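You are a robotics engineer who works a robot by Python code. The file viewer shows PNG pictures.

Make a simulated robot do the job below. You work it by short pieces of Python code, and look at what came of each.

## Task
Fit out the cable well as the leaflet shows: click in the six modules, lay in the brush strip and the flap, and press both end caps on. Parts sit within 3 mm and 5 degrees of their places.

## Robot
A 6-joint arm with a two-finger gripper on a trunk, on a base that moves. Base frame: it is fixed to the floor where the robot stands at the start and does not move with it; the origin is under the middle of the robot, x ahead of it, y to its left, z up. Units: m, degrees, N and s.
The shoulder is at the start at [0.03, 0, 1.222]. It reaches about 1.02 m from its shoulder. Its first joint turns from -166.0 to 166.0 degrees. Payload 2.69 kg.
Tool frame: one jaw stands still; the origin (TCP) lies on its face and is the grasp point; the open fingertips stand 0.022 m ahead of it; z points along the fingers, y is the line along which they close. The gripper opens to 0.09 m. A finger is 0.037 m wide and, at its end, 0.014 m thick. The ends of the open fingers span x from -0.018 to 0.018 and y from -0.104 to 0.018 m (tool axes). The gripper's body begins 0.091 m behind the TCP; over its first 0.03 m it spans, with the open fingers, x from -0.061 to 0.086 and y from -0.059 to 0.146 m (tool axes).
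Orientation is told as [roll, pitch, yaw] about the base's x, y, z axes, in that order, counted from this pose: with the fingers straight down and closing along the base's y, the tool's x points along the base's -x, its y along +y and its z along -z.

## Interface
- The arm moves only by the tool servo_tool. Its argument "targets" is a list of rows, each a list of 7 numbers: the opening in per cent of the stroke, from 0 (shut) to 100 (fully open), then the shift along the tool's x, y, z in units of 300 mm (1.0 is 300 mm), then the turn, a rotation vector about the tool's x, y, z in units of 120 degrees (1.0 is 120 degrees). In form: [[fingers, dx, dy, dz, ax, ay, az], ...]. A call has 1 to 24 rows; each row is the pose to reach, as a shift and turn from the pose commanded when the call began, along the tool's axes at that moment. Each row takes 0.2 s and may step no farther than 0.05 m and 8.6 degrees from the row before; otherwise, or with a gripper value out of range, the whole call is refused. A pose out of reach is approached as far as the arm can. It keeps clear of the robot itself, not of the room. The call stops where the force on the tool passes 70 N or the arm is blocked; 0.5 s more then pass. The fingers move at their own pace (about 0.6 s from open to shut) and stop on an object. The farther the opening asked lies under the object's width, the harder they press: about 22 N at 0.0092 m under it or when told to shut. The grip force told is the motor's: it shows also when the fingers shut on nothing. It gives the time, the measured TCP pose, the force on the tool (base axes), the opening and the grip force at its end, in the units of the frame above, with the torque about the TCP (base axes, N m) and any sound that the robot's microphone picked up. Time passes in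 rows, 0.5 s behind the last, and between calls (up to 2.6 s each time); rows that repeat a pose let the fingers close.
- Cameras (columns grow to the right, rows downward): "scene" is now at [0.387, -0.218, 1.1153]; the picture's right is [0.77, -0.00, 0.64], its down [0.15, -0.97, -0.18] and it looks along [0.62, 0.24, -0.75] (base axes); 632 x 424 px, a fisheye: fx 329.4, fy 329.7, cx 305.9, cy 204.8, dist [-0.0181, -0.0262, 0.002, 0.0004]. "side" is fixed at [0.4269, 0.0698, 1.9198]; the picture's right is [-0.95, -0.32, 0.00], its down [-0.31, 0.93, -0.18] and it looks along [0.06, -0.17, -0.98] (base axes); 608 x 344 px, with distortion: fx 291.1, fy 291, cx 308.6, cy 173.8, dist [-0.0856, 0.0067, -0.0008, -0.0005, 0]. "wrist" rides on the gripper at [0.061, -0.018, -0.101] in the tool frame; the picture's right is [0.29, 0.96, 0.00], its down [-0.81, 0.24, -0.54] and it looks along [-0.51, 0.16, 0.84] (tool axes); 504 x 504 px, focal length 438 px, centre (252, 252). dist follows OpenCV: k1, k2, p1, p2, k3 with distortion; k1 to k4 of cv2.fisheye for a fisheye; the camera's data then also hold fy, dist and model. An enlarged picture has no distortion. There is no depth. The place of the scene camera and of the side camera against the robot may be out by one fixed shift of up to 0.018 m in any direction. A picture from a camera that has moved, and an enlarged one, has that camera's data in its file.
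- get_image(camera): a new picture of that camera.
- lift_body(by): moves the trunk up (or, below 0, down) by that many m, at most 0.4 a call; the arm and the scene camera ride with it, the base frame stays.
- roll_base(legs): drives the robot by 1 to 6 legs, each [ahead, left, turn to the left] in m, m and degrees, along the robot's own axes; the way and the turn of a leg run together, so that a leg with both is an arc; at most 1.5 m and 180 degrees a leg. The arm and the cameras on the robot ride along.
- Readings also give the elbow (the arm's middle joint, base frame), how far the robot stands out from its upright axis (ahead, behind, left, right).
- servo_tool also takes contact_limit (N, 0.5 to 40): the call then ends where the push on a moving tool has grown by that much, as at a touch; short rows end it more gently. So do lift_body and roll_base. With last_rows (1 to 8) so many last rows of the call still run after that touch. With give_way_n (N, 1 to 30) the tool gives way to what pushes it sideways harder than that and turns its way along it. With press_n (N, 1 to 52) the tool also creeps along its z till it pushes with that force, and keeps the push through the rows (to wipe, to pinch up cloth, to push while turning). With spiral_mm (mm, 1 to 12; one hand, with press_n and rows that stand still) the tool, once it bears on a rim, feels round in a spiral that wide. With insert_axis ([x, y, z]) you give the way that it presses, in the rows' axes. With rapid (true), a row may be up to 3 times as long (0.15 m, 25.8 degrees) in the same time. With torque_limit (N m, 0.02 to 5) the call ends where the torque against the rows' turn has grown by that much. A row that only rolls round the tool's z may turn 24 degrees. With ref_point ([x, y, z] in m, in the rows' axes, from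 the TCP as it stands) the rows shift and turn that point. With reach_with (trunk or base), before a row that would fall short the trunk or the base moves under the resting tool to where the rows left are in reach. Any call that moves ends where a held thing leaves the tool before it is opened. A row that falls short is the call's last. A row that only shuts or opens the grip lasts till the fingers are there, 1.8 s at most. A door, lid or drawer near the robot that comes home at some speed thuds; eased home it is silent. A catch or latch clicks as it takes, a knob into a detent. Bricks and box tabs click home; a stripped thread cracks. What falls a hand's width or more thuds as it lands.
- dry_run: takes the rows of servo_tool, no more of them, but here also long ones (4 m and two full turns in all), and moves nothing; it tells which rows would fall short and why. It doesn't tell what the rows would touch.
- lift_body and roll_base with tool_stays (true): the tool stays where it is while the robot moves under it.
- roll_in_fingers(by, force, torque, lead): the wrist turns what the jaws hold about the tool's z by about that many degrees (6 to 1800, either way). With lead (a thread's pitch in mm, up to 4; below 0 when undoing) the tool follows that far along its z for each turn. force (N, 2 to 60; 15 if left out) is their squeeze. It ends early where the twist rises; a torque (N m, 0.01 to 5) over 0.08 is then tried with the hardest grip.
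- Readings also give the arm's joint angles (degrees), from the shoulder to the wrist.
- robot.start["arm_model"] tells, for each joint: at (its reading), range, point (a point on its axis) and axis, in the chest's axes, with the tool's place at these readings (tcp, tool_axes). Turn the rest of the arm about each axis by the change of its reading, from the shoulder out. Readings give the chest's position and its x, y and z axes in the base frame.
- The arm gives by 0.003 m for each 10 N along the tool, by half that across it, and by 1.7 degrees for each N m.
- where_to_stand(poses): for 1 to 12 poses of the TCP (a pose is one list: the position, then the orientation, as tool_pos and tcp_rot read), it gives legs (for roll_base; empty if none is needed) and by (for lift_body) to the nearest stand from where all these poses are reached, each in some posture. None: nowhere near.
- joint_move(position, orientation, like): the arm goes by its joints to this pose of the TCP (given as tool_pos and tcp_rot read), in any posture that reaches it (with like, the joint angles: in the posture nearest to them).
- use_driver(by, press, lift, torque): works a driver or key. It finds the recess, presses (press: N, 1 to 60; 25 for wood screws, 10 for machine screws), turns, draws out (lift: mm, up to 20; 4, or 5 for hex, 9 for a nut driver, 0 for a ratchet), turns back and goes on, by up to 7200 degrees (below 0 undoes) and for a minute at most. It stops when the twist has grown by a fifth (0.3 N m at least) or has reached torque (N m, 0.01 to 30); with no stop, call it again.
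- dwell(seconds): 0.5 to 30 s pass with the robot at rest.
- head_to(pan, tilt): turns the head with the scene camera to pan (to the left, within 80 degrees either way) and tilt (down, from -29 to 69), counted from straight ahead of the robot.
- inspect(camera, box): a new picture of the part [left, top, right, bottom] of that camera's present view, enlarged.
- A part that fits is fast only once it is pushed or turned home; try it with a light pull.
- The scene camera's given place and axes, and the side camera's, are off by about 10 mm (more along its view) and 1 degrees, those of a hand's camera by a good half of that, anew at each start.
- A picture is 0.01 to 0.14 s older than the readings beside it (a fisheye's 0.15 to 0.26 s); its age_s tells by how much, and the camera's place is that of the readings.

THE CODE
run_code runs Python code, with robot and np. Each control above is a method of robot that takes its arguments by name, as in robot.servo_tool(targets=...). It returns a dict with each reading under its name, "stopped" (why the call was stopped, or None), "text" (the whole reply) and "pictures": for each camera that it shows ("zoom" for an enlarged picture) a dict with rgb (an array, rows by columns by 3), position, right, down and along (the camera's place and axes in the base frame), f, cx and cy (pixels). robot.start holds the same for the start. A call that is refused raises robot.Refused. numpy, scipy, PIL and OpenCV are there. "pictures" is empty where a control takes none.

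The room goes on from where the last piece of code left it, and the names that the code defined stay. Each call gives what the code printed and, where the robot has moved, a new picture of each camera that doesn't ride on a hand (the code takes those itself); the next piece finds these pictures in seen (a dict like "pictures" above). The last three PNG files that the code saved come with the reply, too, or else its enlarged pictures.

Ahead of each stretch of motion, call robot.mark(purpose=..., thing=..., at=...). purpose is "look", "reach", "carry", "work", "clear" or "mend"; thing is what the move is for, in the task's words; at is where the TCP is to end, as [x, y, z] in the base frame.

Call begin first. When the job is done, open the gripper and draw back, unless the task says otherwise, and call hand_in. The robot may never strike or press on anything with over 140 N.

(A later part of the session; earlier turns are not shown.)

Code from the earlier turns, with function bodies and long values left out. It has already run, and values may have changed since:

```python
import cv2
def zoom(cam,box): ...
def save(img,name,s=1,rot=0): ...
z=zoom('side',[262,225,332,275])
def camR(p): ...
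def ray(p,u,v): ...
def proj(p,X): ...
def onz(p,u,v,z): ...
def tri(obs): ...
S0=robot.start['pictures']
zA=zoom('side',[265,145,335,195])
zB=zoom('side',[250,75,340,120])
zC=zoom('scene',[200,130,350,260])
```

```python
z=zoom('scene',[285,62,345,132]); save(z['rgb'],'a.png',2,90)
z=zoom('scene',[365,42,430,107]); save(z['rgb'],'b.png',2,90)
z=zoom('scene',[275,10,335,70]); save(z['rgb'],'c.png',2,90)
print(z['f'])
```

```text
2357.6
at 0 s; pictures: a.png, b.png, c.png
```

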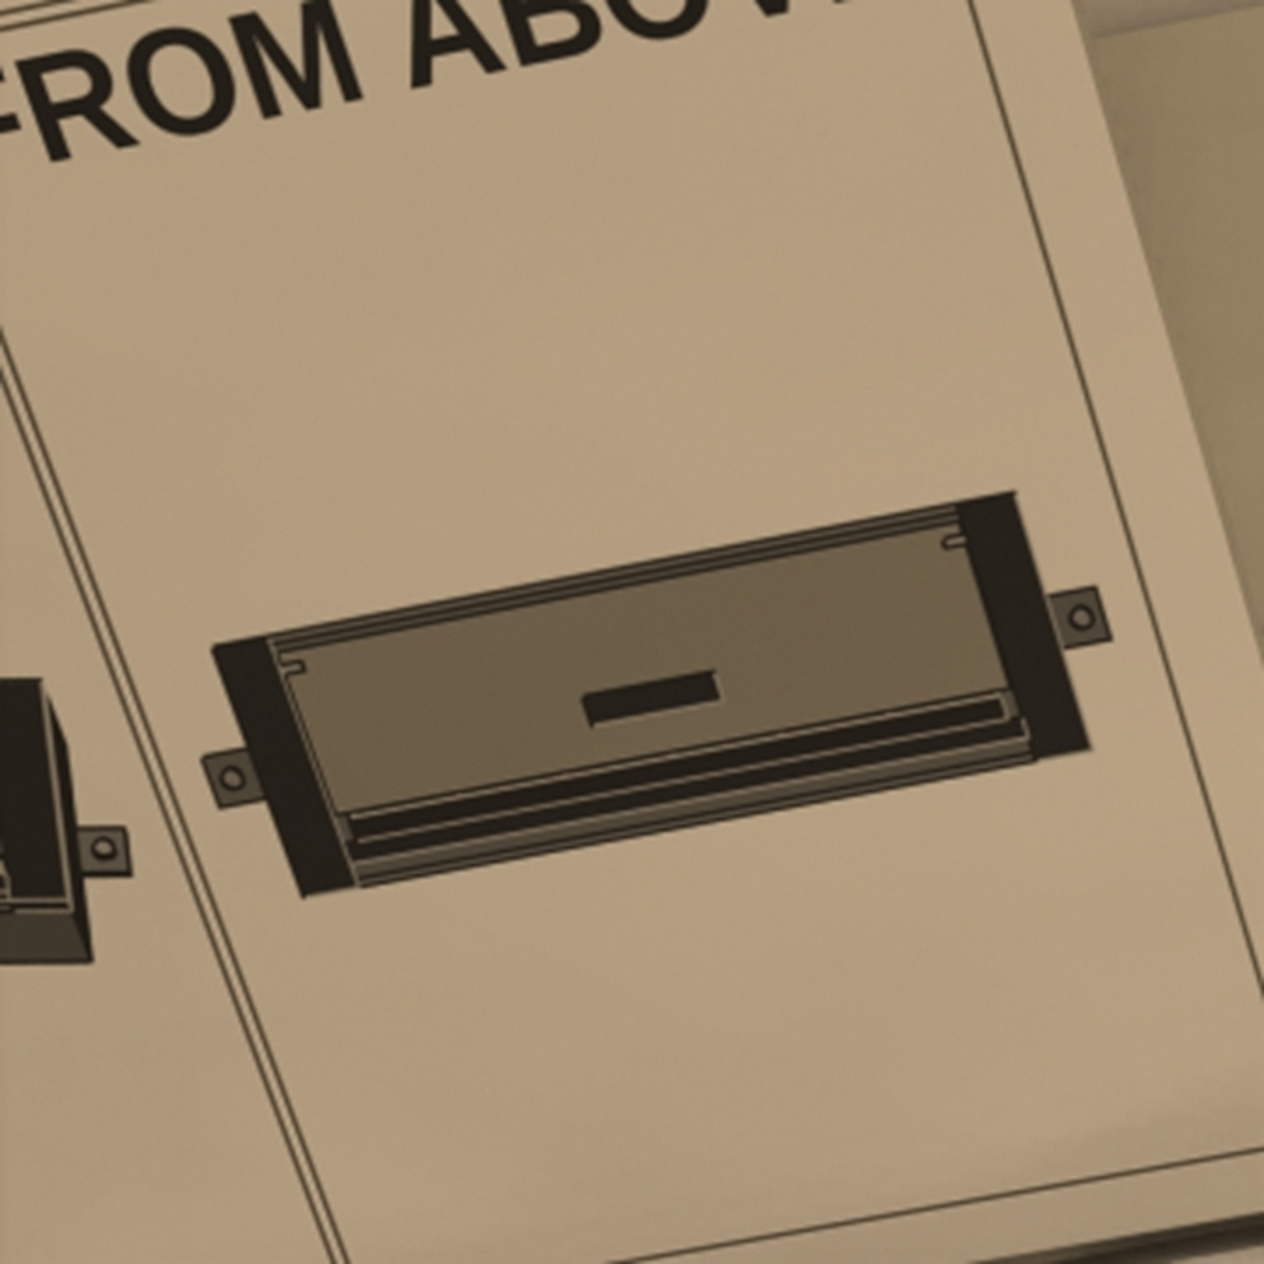

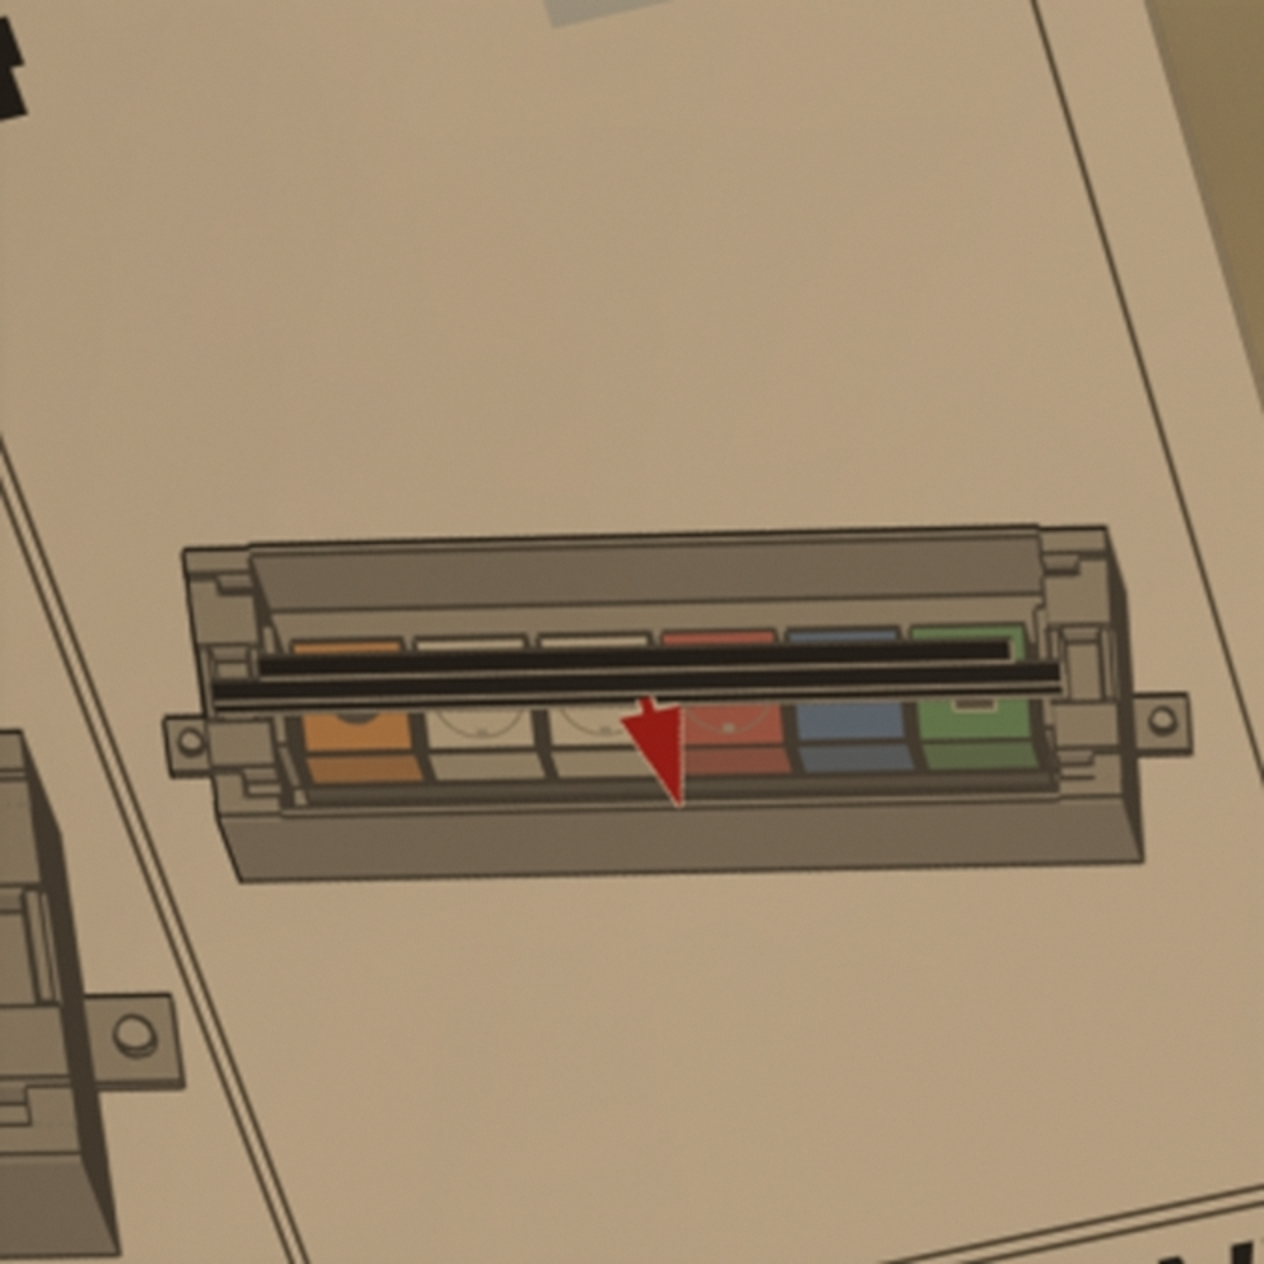

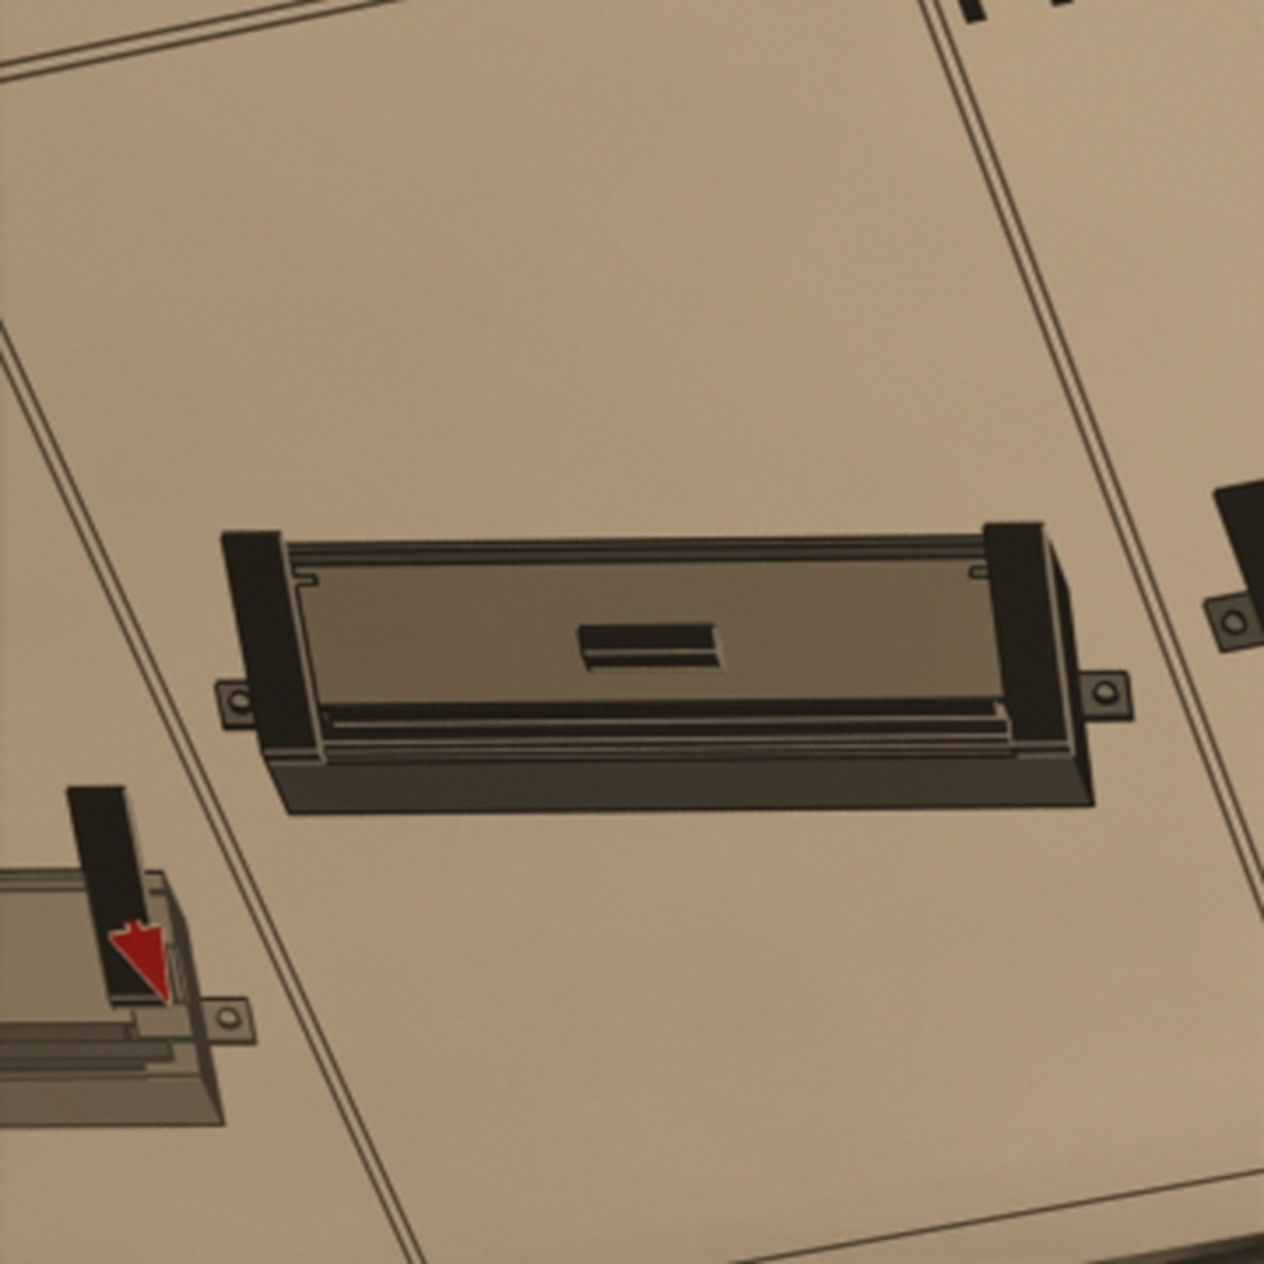

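```python
z=zoom('scene',[350,0,405,50]); save(z['rgb'],'a.png',2,90)
z=zoom('scene',[315,275,420,385]); save(z['rgb'],'b.png',2,90)
z=zoom('side',[218,82,308,168]); save(z['rgb'],'c.png',2,0)
```

```text
at 0 s; pictures: a.png, b.png, c.png
```

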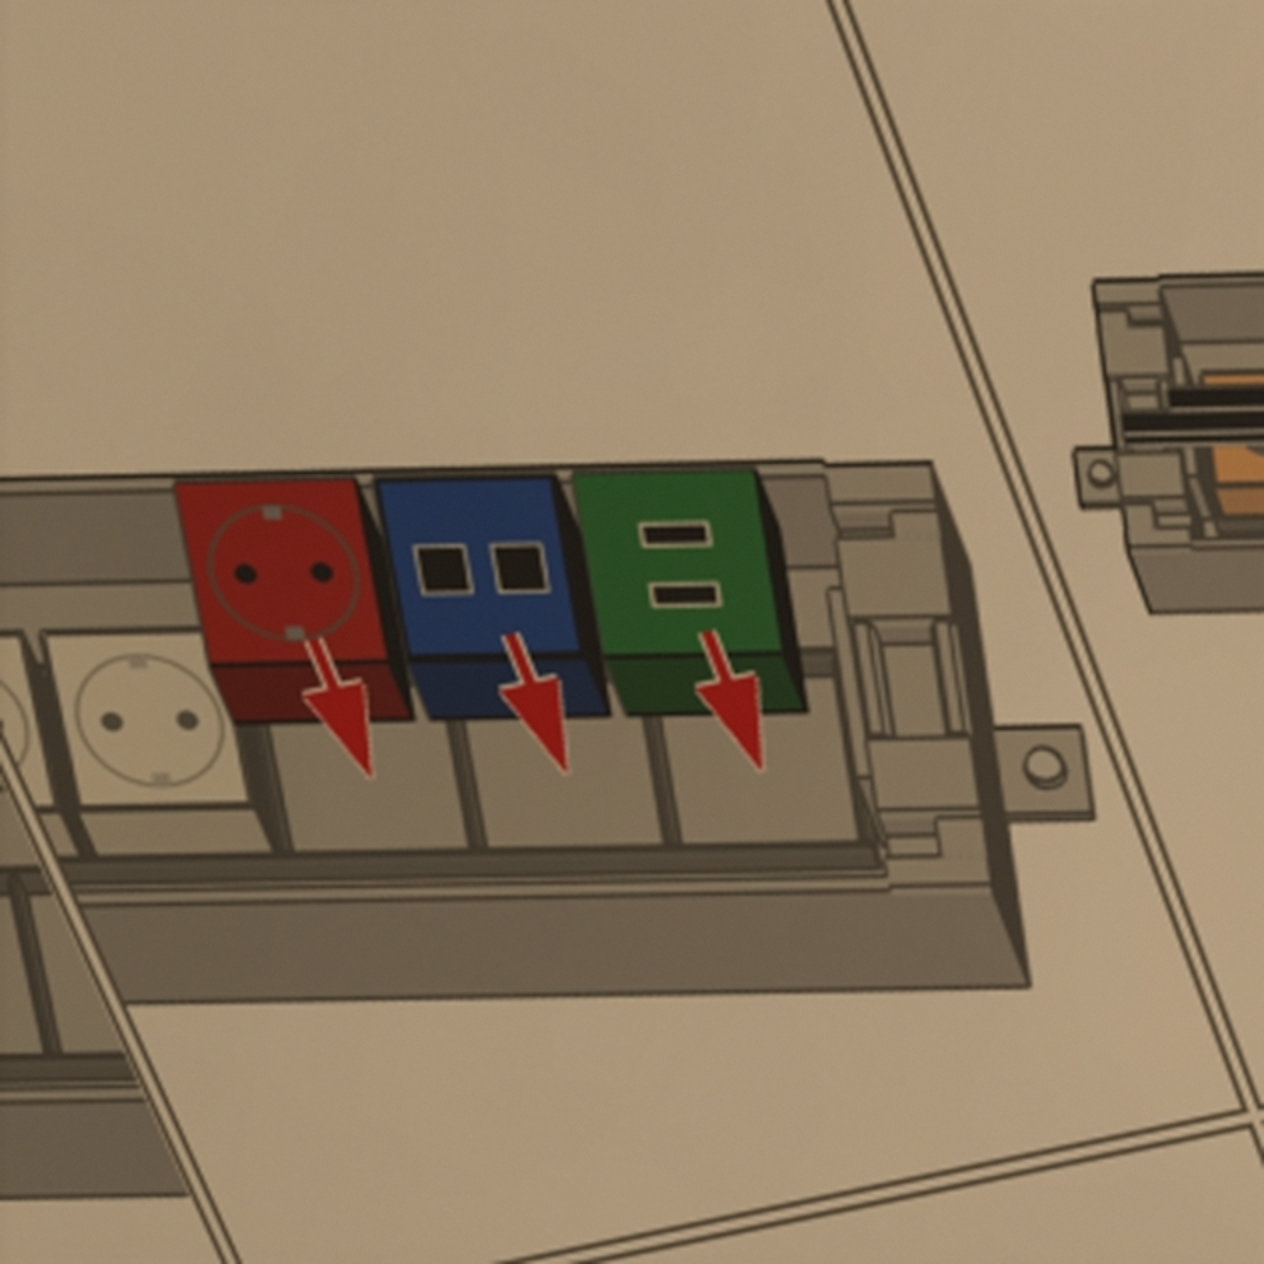

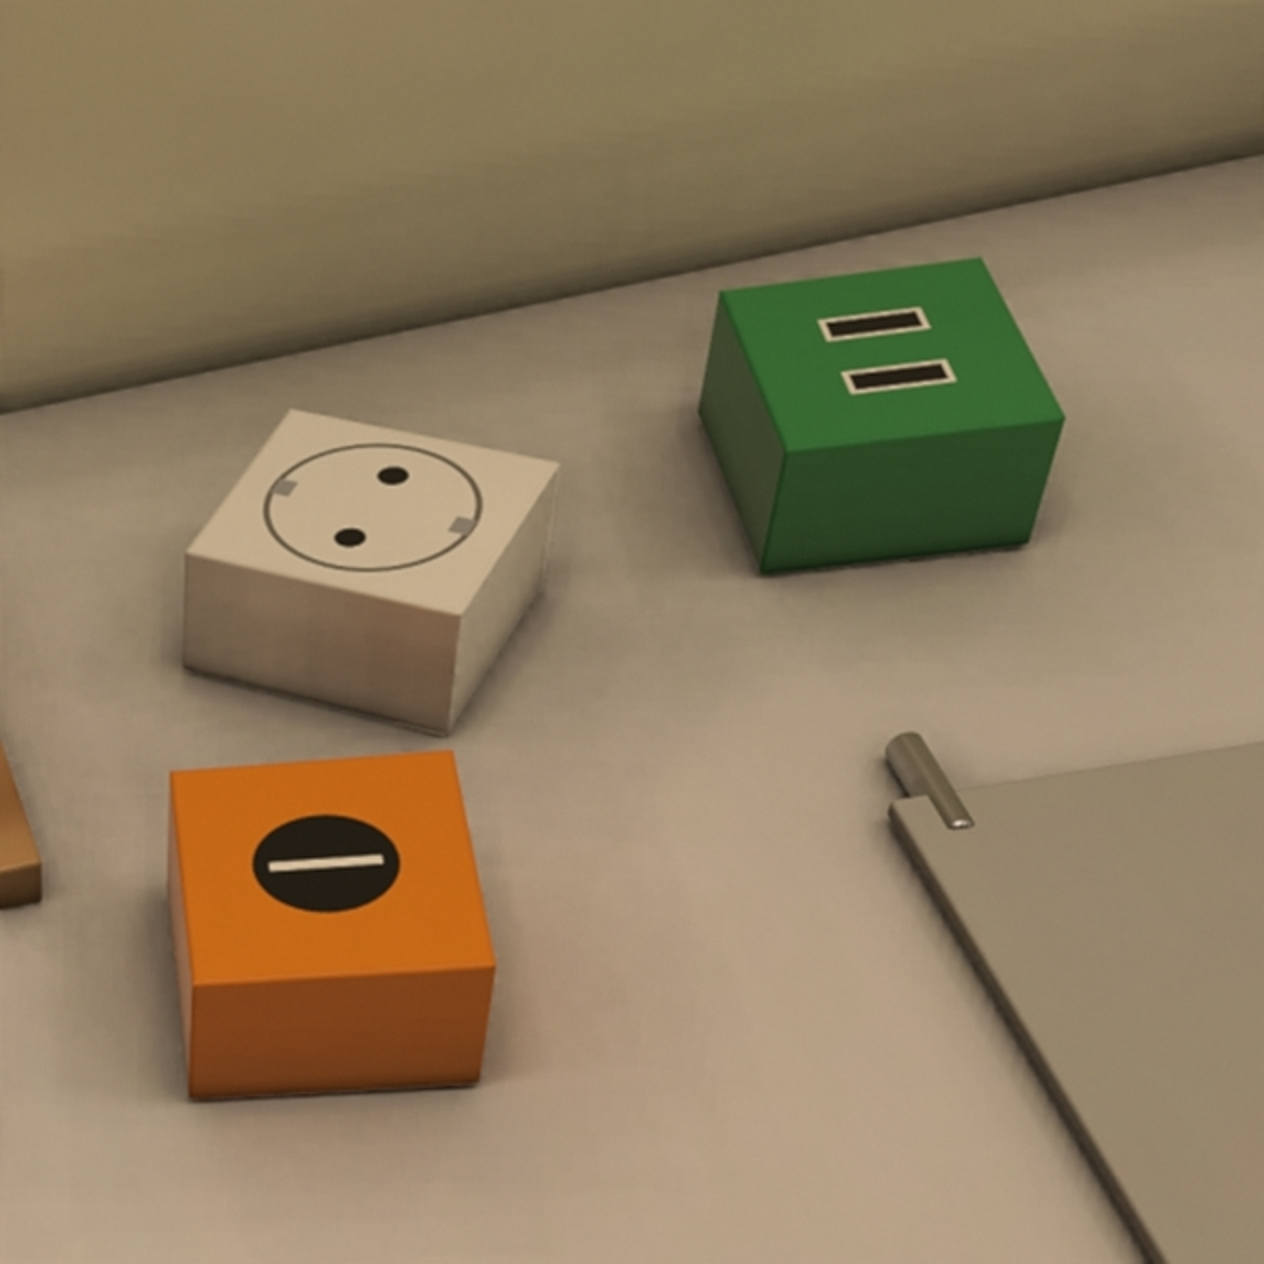

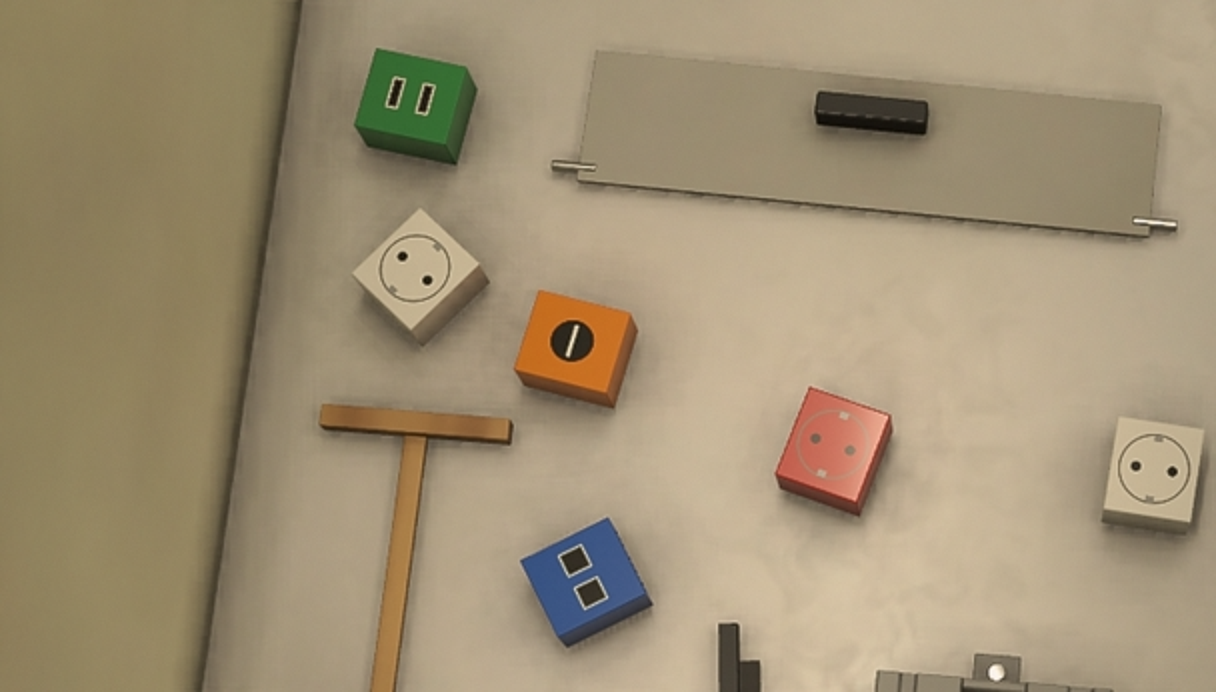

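```python
z=zoom('side',[355,55,435,145]); save(z['rgb'],'a.png',2,0)
z=zoom('side',[150,0,450,344]); save(z['rgb'],'b.png',2,0)
z=zoom('scene',[0,0,632,424]); save(z['rgb'],'c.png',2,0)
print(robot.start['text'])
```

```text
time_s: 0.0
tool_pos: [0.3147, -0.3616, 1.0392]
tcp_rot: [0.0, 0.1, 0.0]
wrist_force: [0.0, -0.3, -0.1]
torque: [0.0, 0.0, -0.02]
grip_width: 0.0897
gripper_force: 0.0
joint angles: [51.8, 26.3, 0.0, 119.8, 0.0, 33.9, -51.8]
elbow: [0.1619, -0.1685, 1.5677]
trunk travel left (down, up): [-0.291, 0.249]
robot x, y, heading: [0.0004, 0.0009, 0.1]
stands out: [0.4, 0.27, 0.27, 0.469]
chest position: [0.0031, -0.0026, 1.2218]
chest axes: [[1.0, 0.0, -0.0019], [0.0, 1.0, 0.0019], [0.0019, -0.0019, 1.0]]
head pan, tilt: [-39.5, -13.8]
at 0 s; pictures: a.png, b.png, c.png
```

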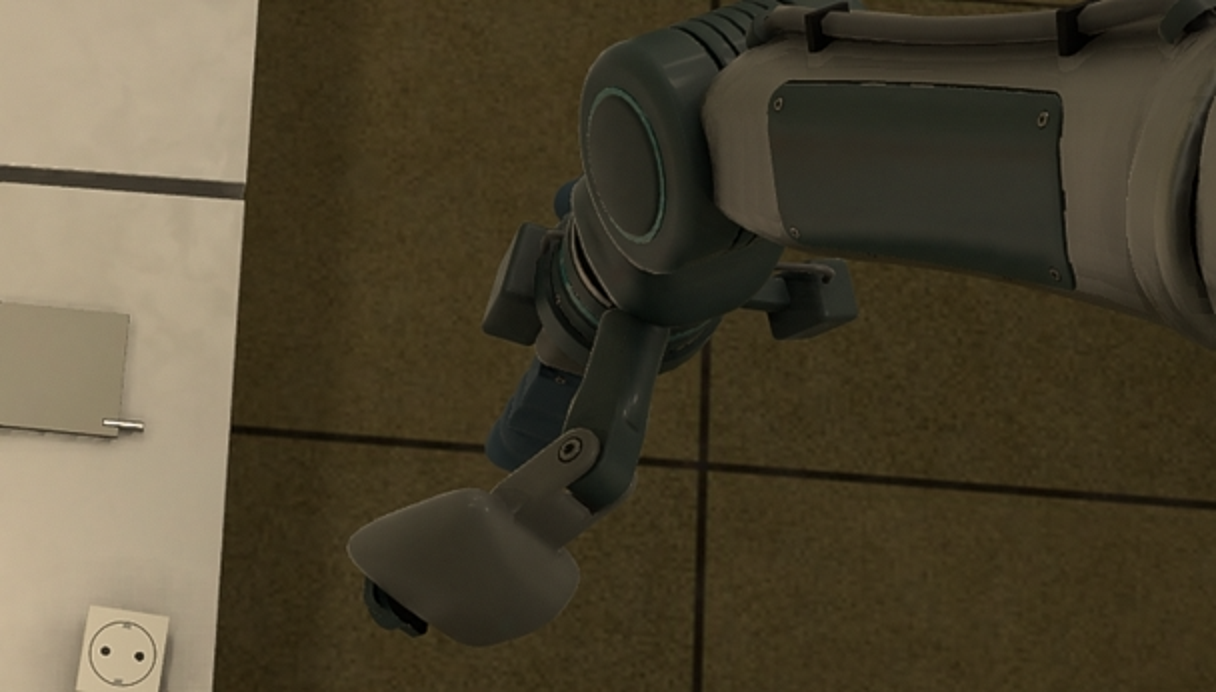

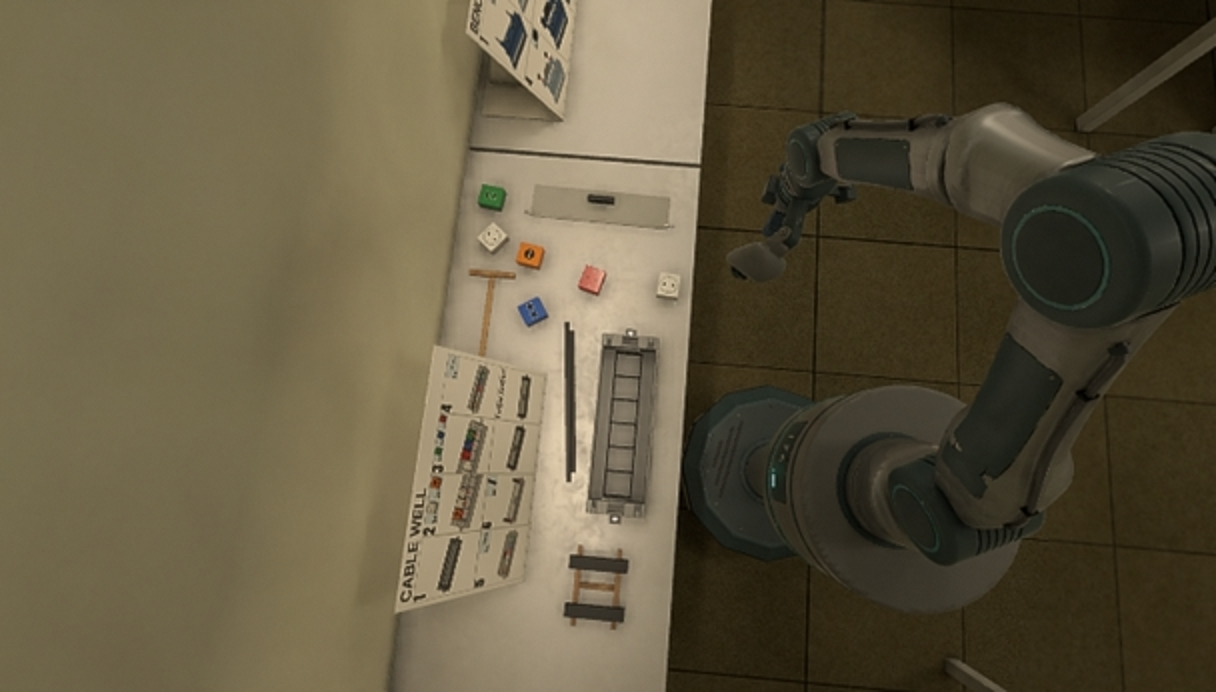

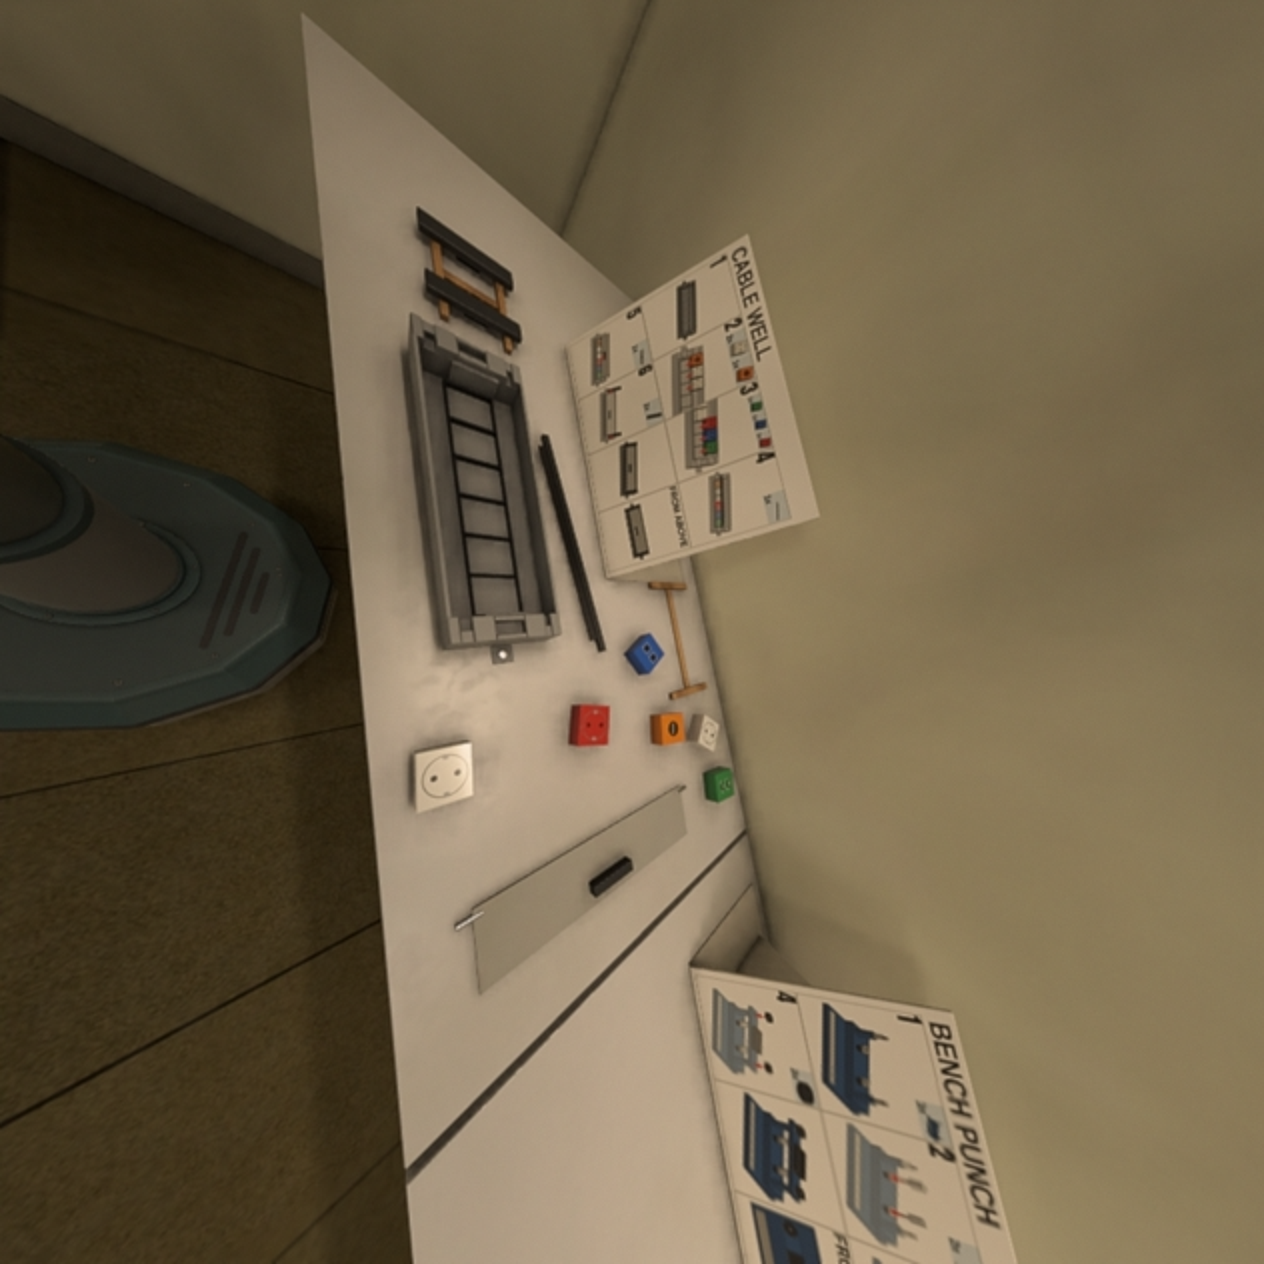

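```python
V={}
def grab(name,cam,box=None):
    if box is None: p=robot.get_image(camera=cam)['pictures'][cam]
    else: p=zoom(cam,box)
    p=dict(p); p['cam']=cam; V[name]=p; return p
grab('sA','side',[280,150,340,195]);grab('sM','side',[280,190,340,235]);grab('sB','side',[272,228,332,273])
grab('sCap','side',[262,272,322,322])
grab('sG','side',[215,83,285,133]);grab('sO','side',[220,115,310,165]);grab('sR','side',[275,115,345,165])
grab('sF1','side',[245,75,305,120]);grab('sF2','side',[290,75,350,120])
grab('sAll','side',[200,70,370,330])
grab('c0A','scene',[105,130,245,250]);grab('c0B','scene',[100,0,250,110]);grab('c0G','scene',[315,275,420,385]);grab('c0R','scene',[225,195,350,335]);grab('c0W','scene',[95,295,175,375]);grab('c0F','scene',[150,340,380,424])
grab('w0G','wrist',[100,380,260,504]);grab('w0A','wrist',[370,230,504,400]);grab('w0F','wrist',[40,205,200,445]);grab('w0','wrist')
for n,k in zip('abc',['c0A','c0B','w0A']): save(V[k]['rgb'],n+'.png',2)
print({k:(v['rgb'].shape,v['f']) for k,v in V.items()})
```

```text
{'sA': ((346, 608, 3), 2228.2), 'sM': ((346, 608, 3), 2218.8), 'sB': ((346, 608, 3), 2186.5), 'sCap': ((346, 608, 3), 1901.3), 'sG': ((346, 608, 3), 1958.0), 'sO': ((346, 608, 3), 1945.6), 'sR': ((346, 608, 3), 2002.9), 'sF1': ((346, 608, 3), 2177.4), 'sF2': ((346, 608, 3), 2186.5), 'sAll': ((346, 608, 3), 374.3), 'c0A': ((632, 632, 3), 1173.0), 'c0B': ((632, 632, 3), 859.4), 'c0G': ((632, 632, 3), 1459.9), 'c0R': ((632, 632, 3), 1377.4), 'c0W': ((632, 632, 3), 1433.2), 'c0F': ((632, 632, 3), 687.0), 'w0G': ((504, 504, 3), 1381.2), 'w0A': ((504, 504, 3), 1299.9), 'w0F': ((504, 504, 3), 920.8), 'w0': ((504, 504, 3), 438.5)}
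at 0 s; pictures: a.png, b.png, c.png
```

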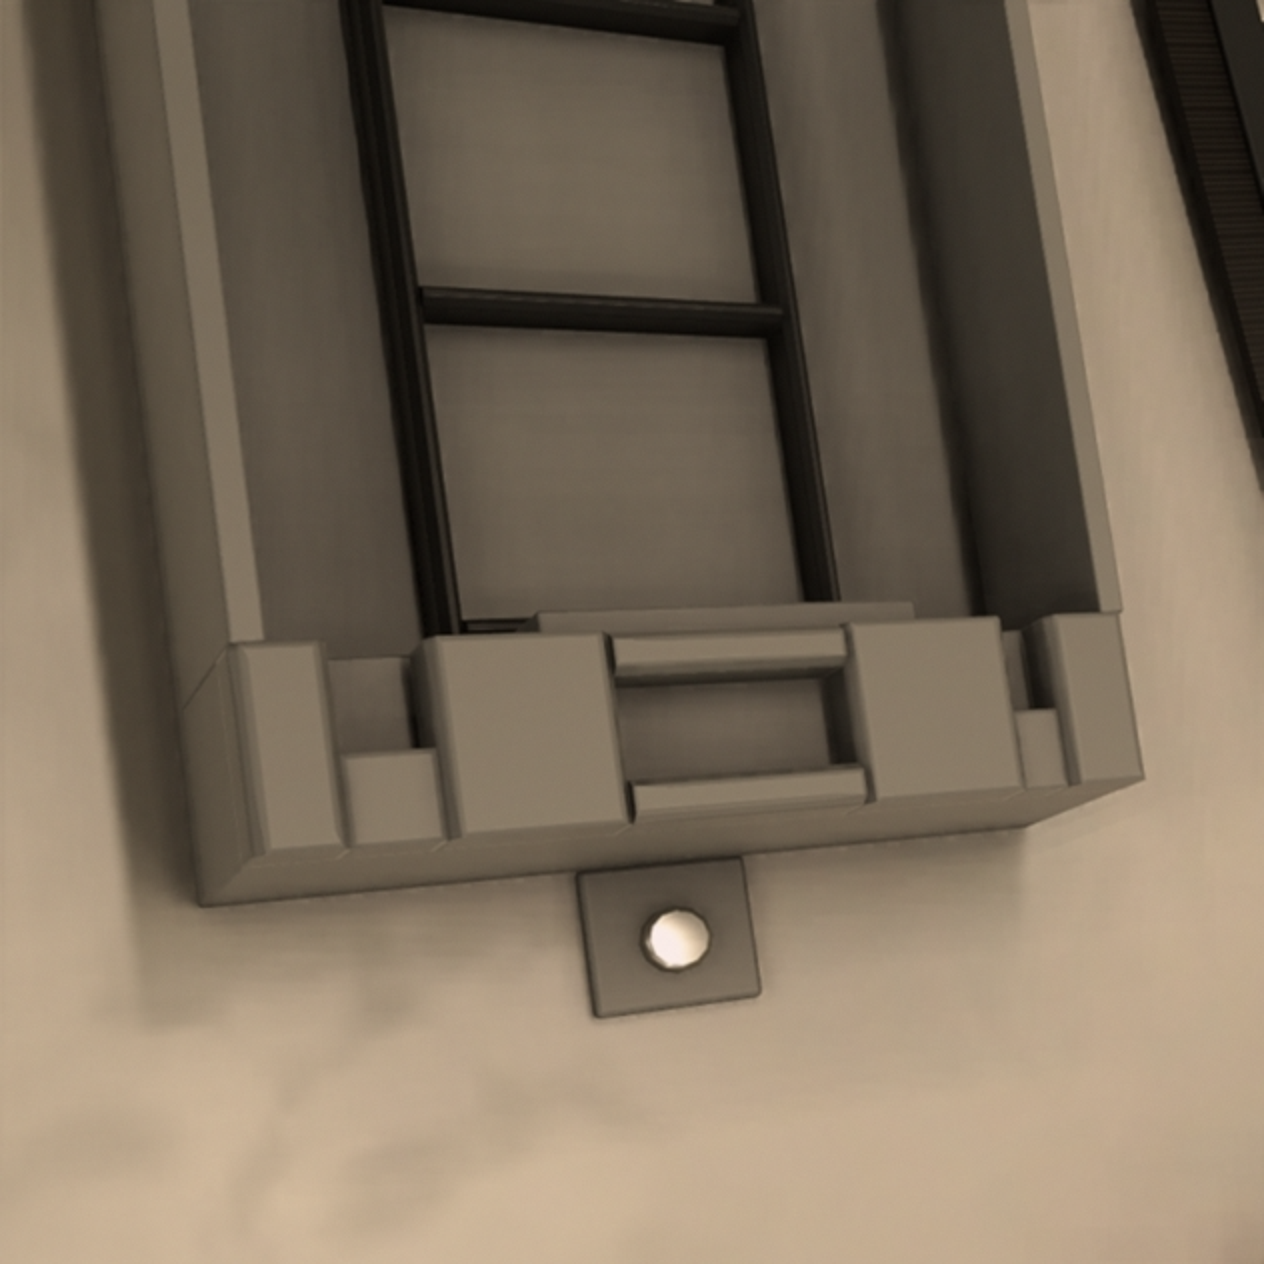

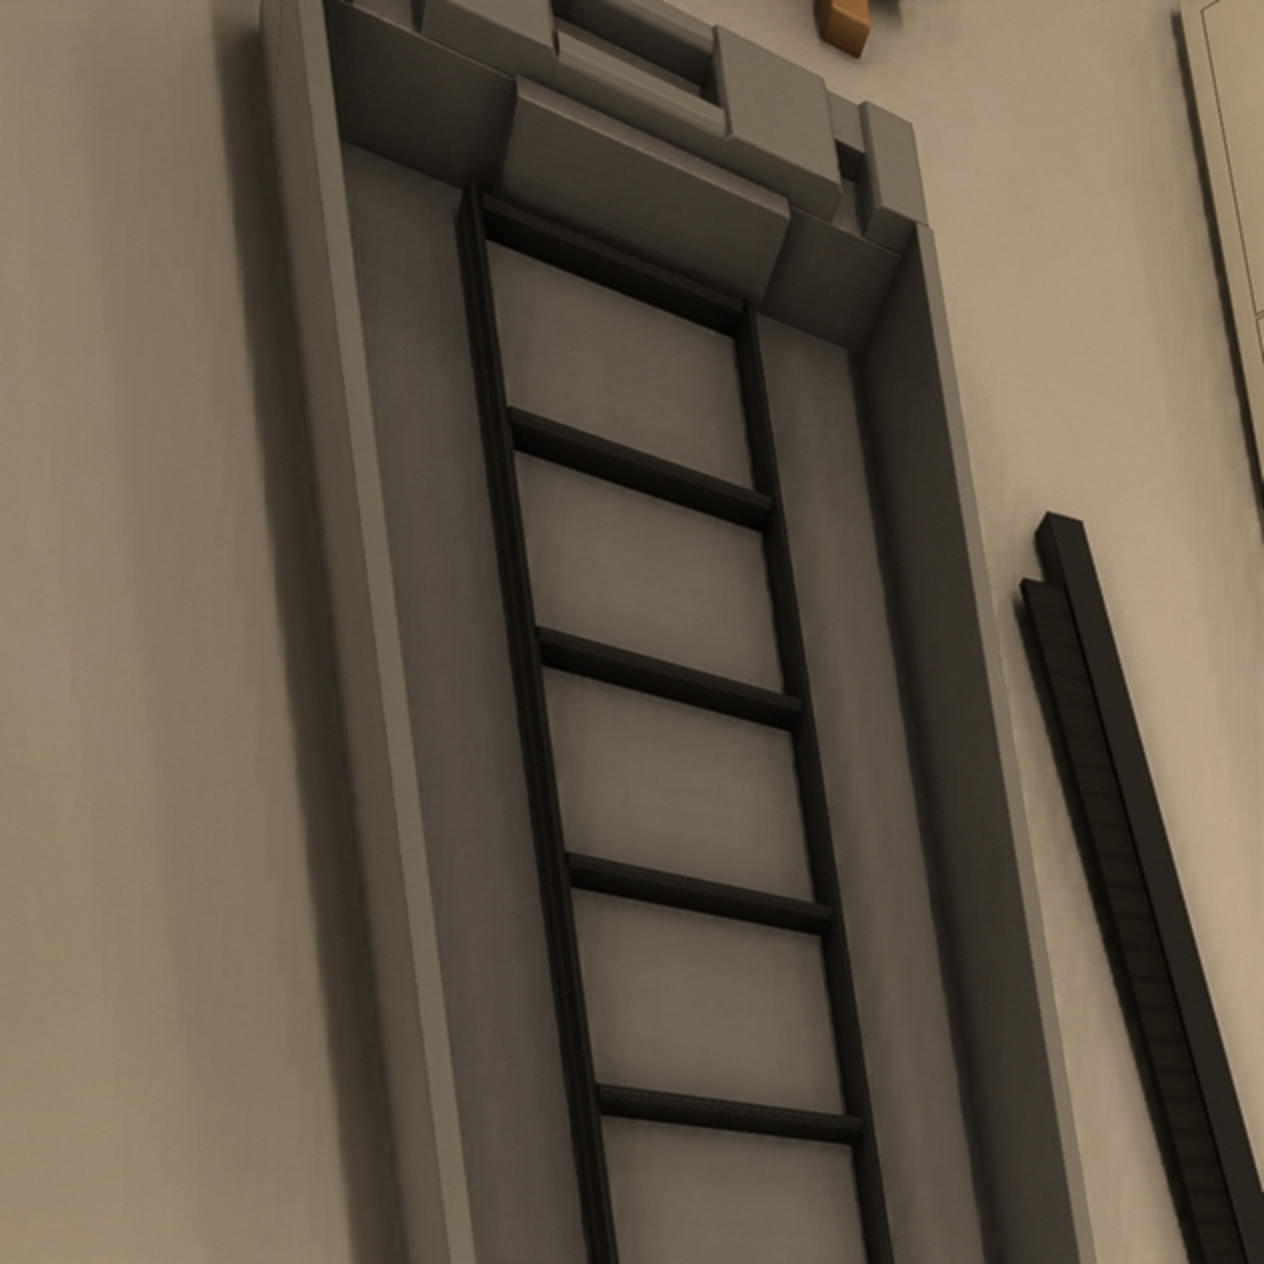

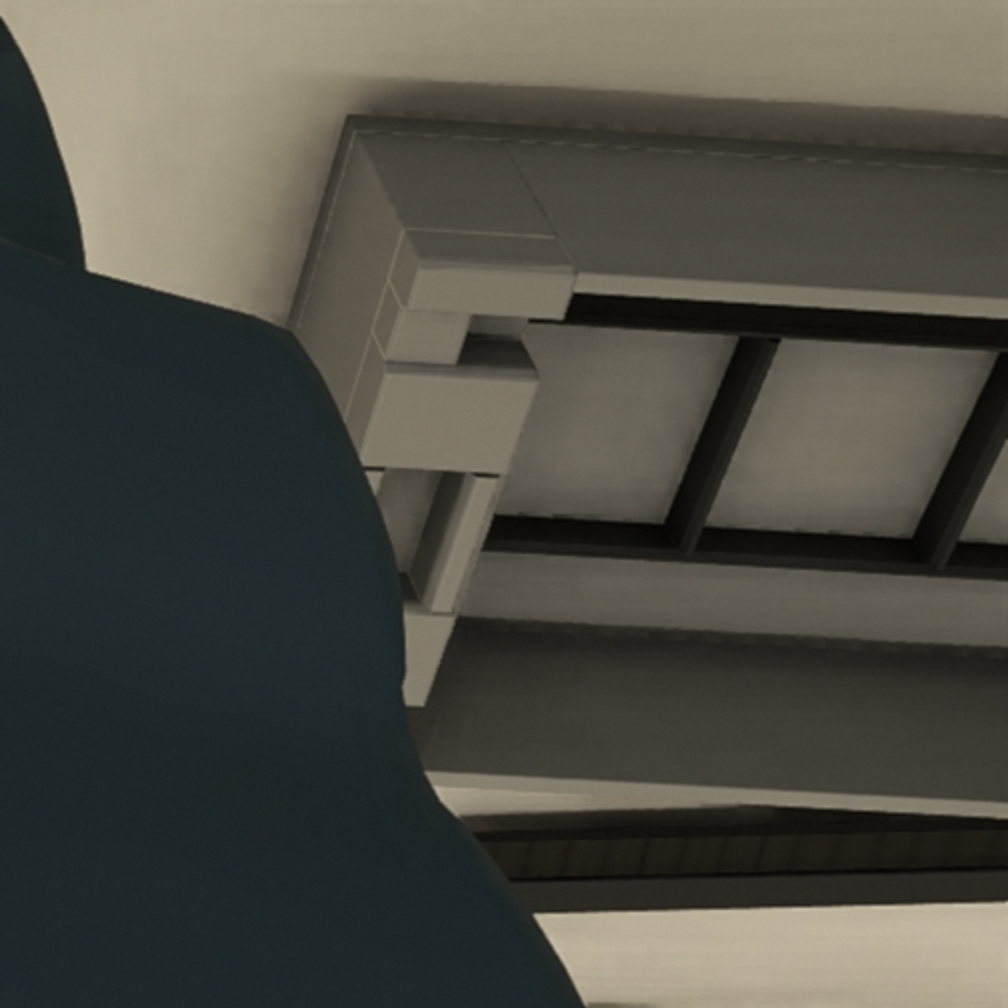

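```python
def stack(keys,name,s=2,vert=True):
    ims=[V[k]['rgb'] for k in keys]
    save(np.concatenate(ims,0 if vert else 1),name,s)
stack(['sG','sO'],'a.png'); stack(['sR','sA'],'b.png'); save(V['c0R']['rgb'],'c.png',2)
```

```text
at 0 s; pictures: a.png, b.png, c.png
```

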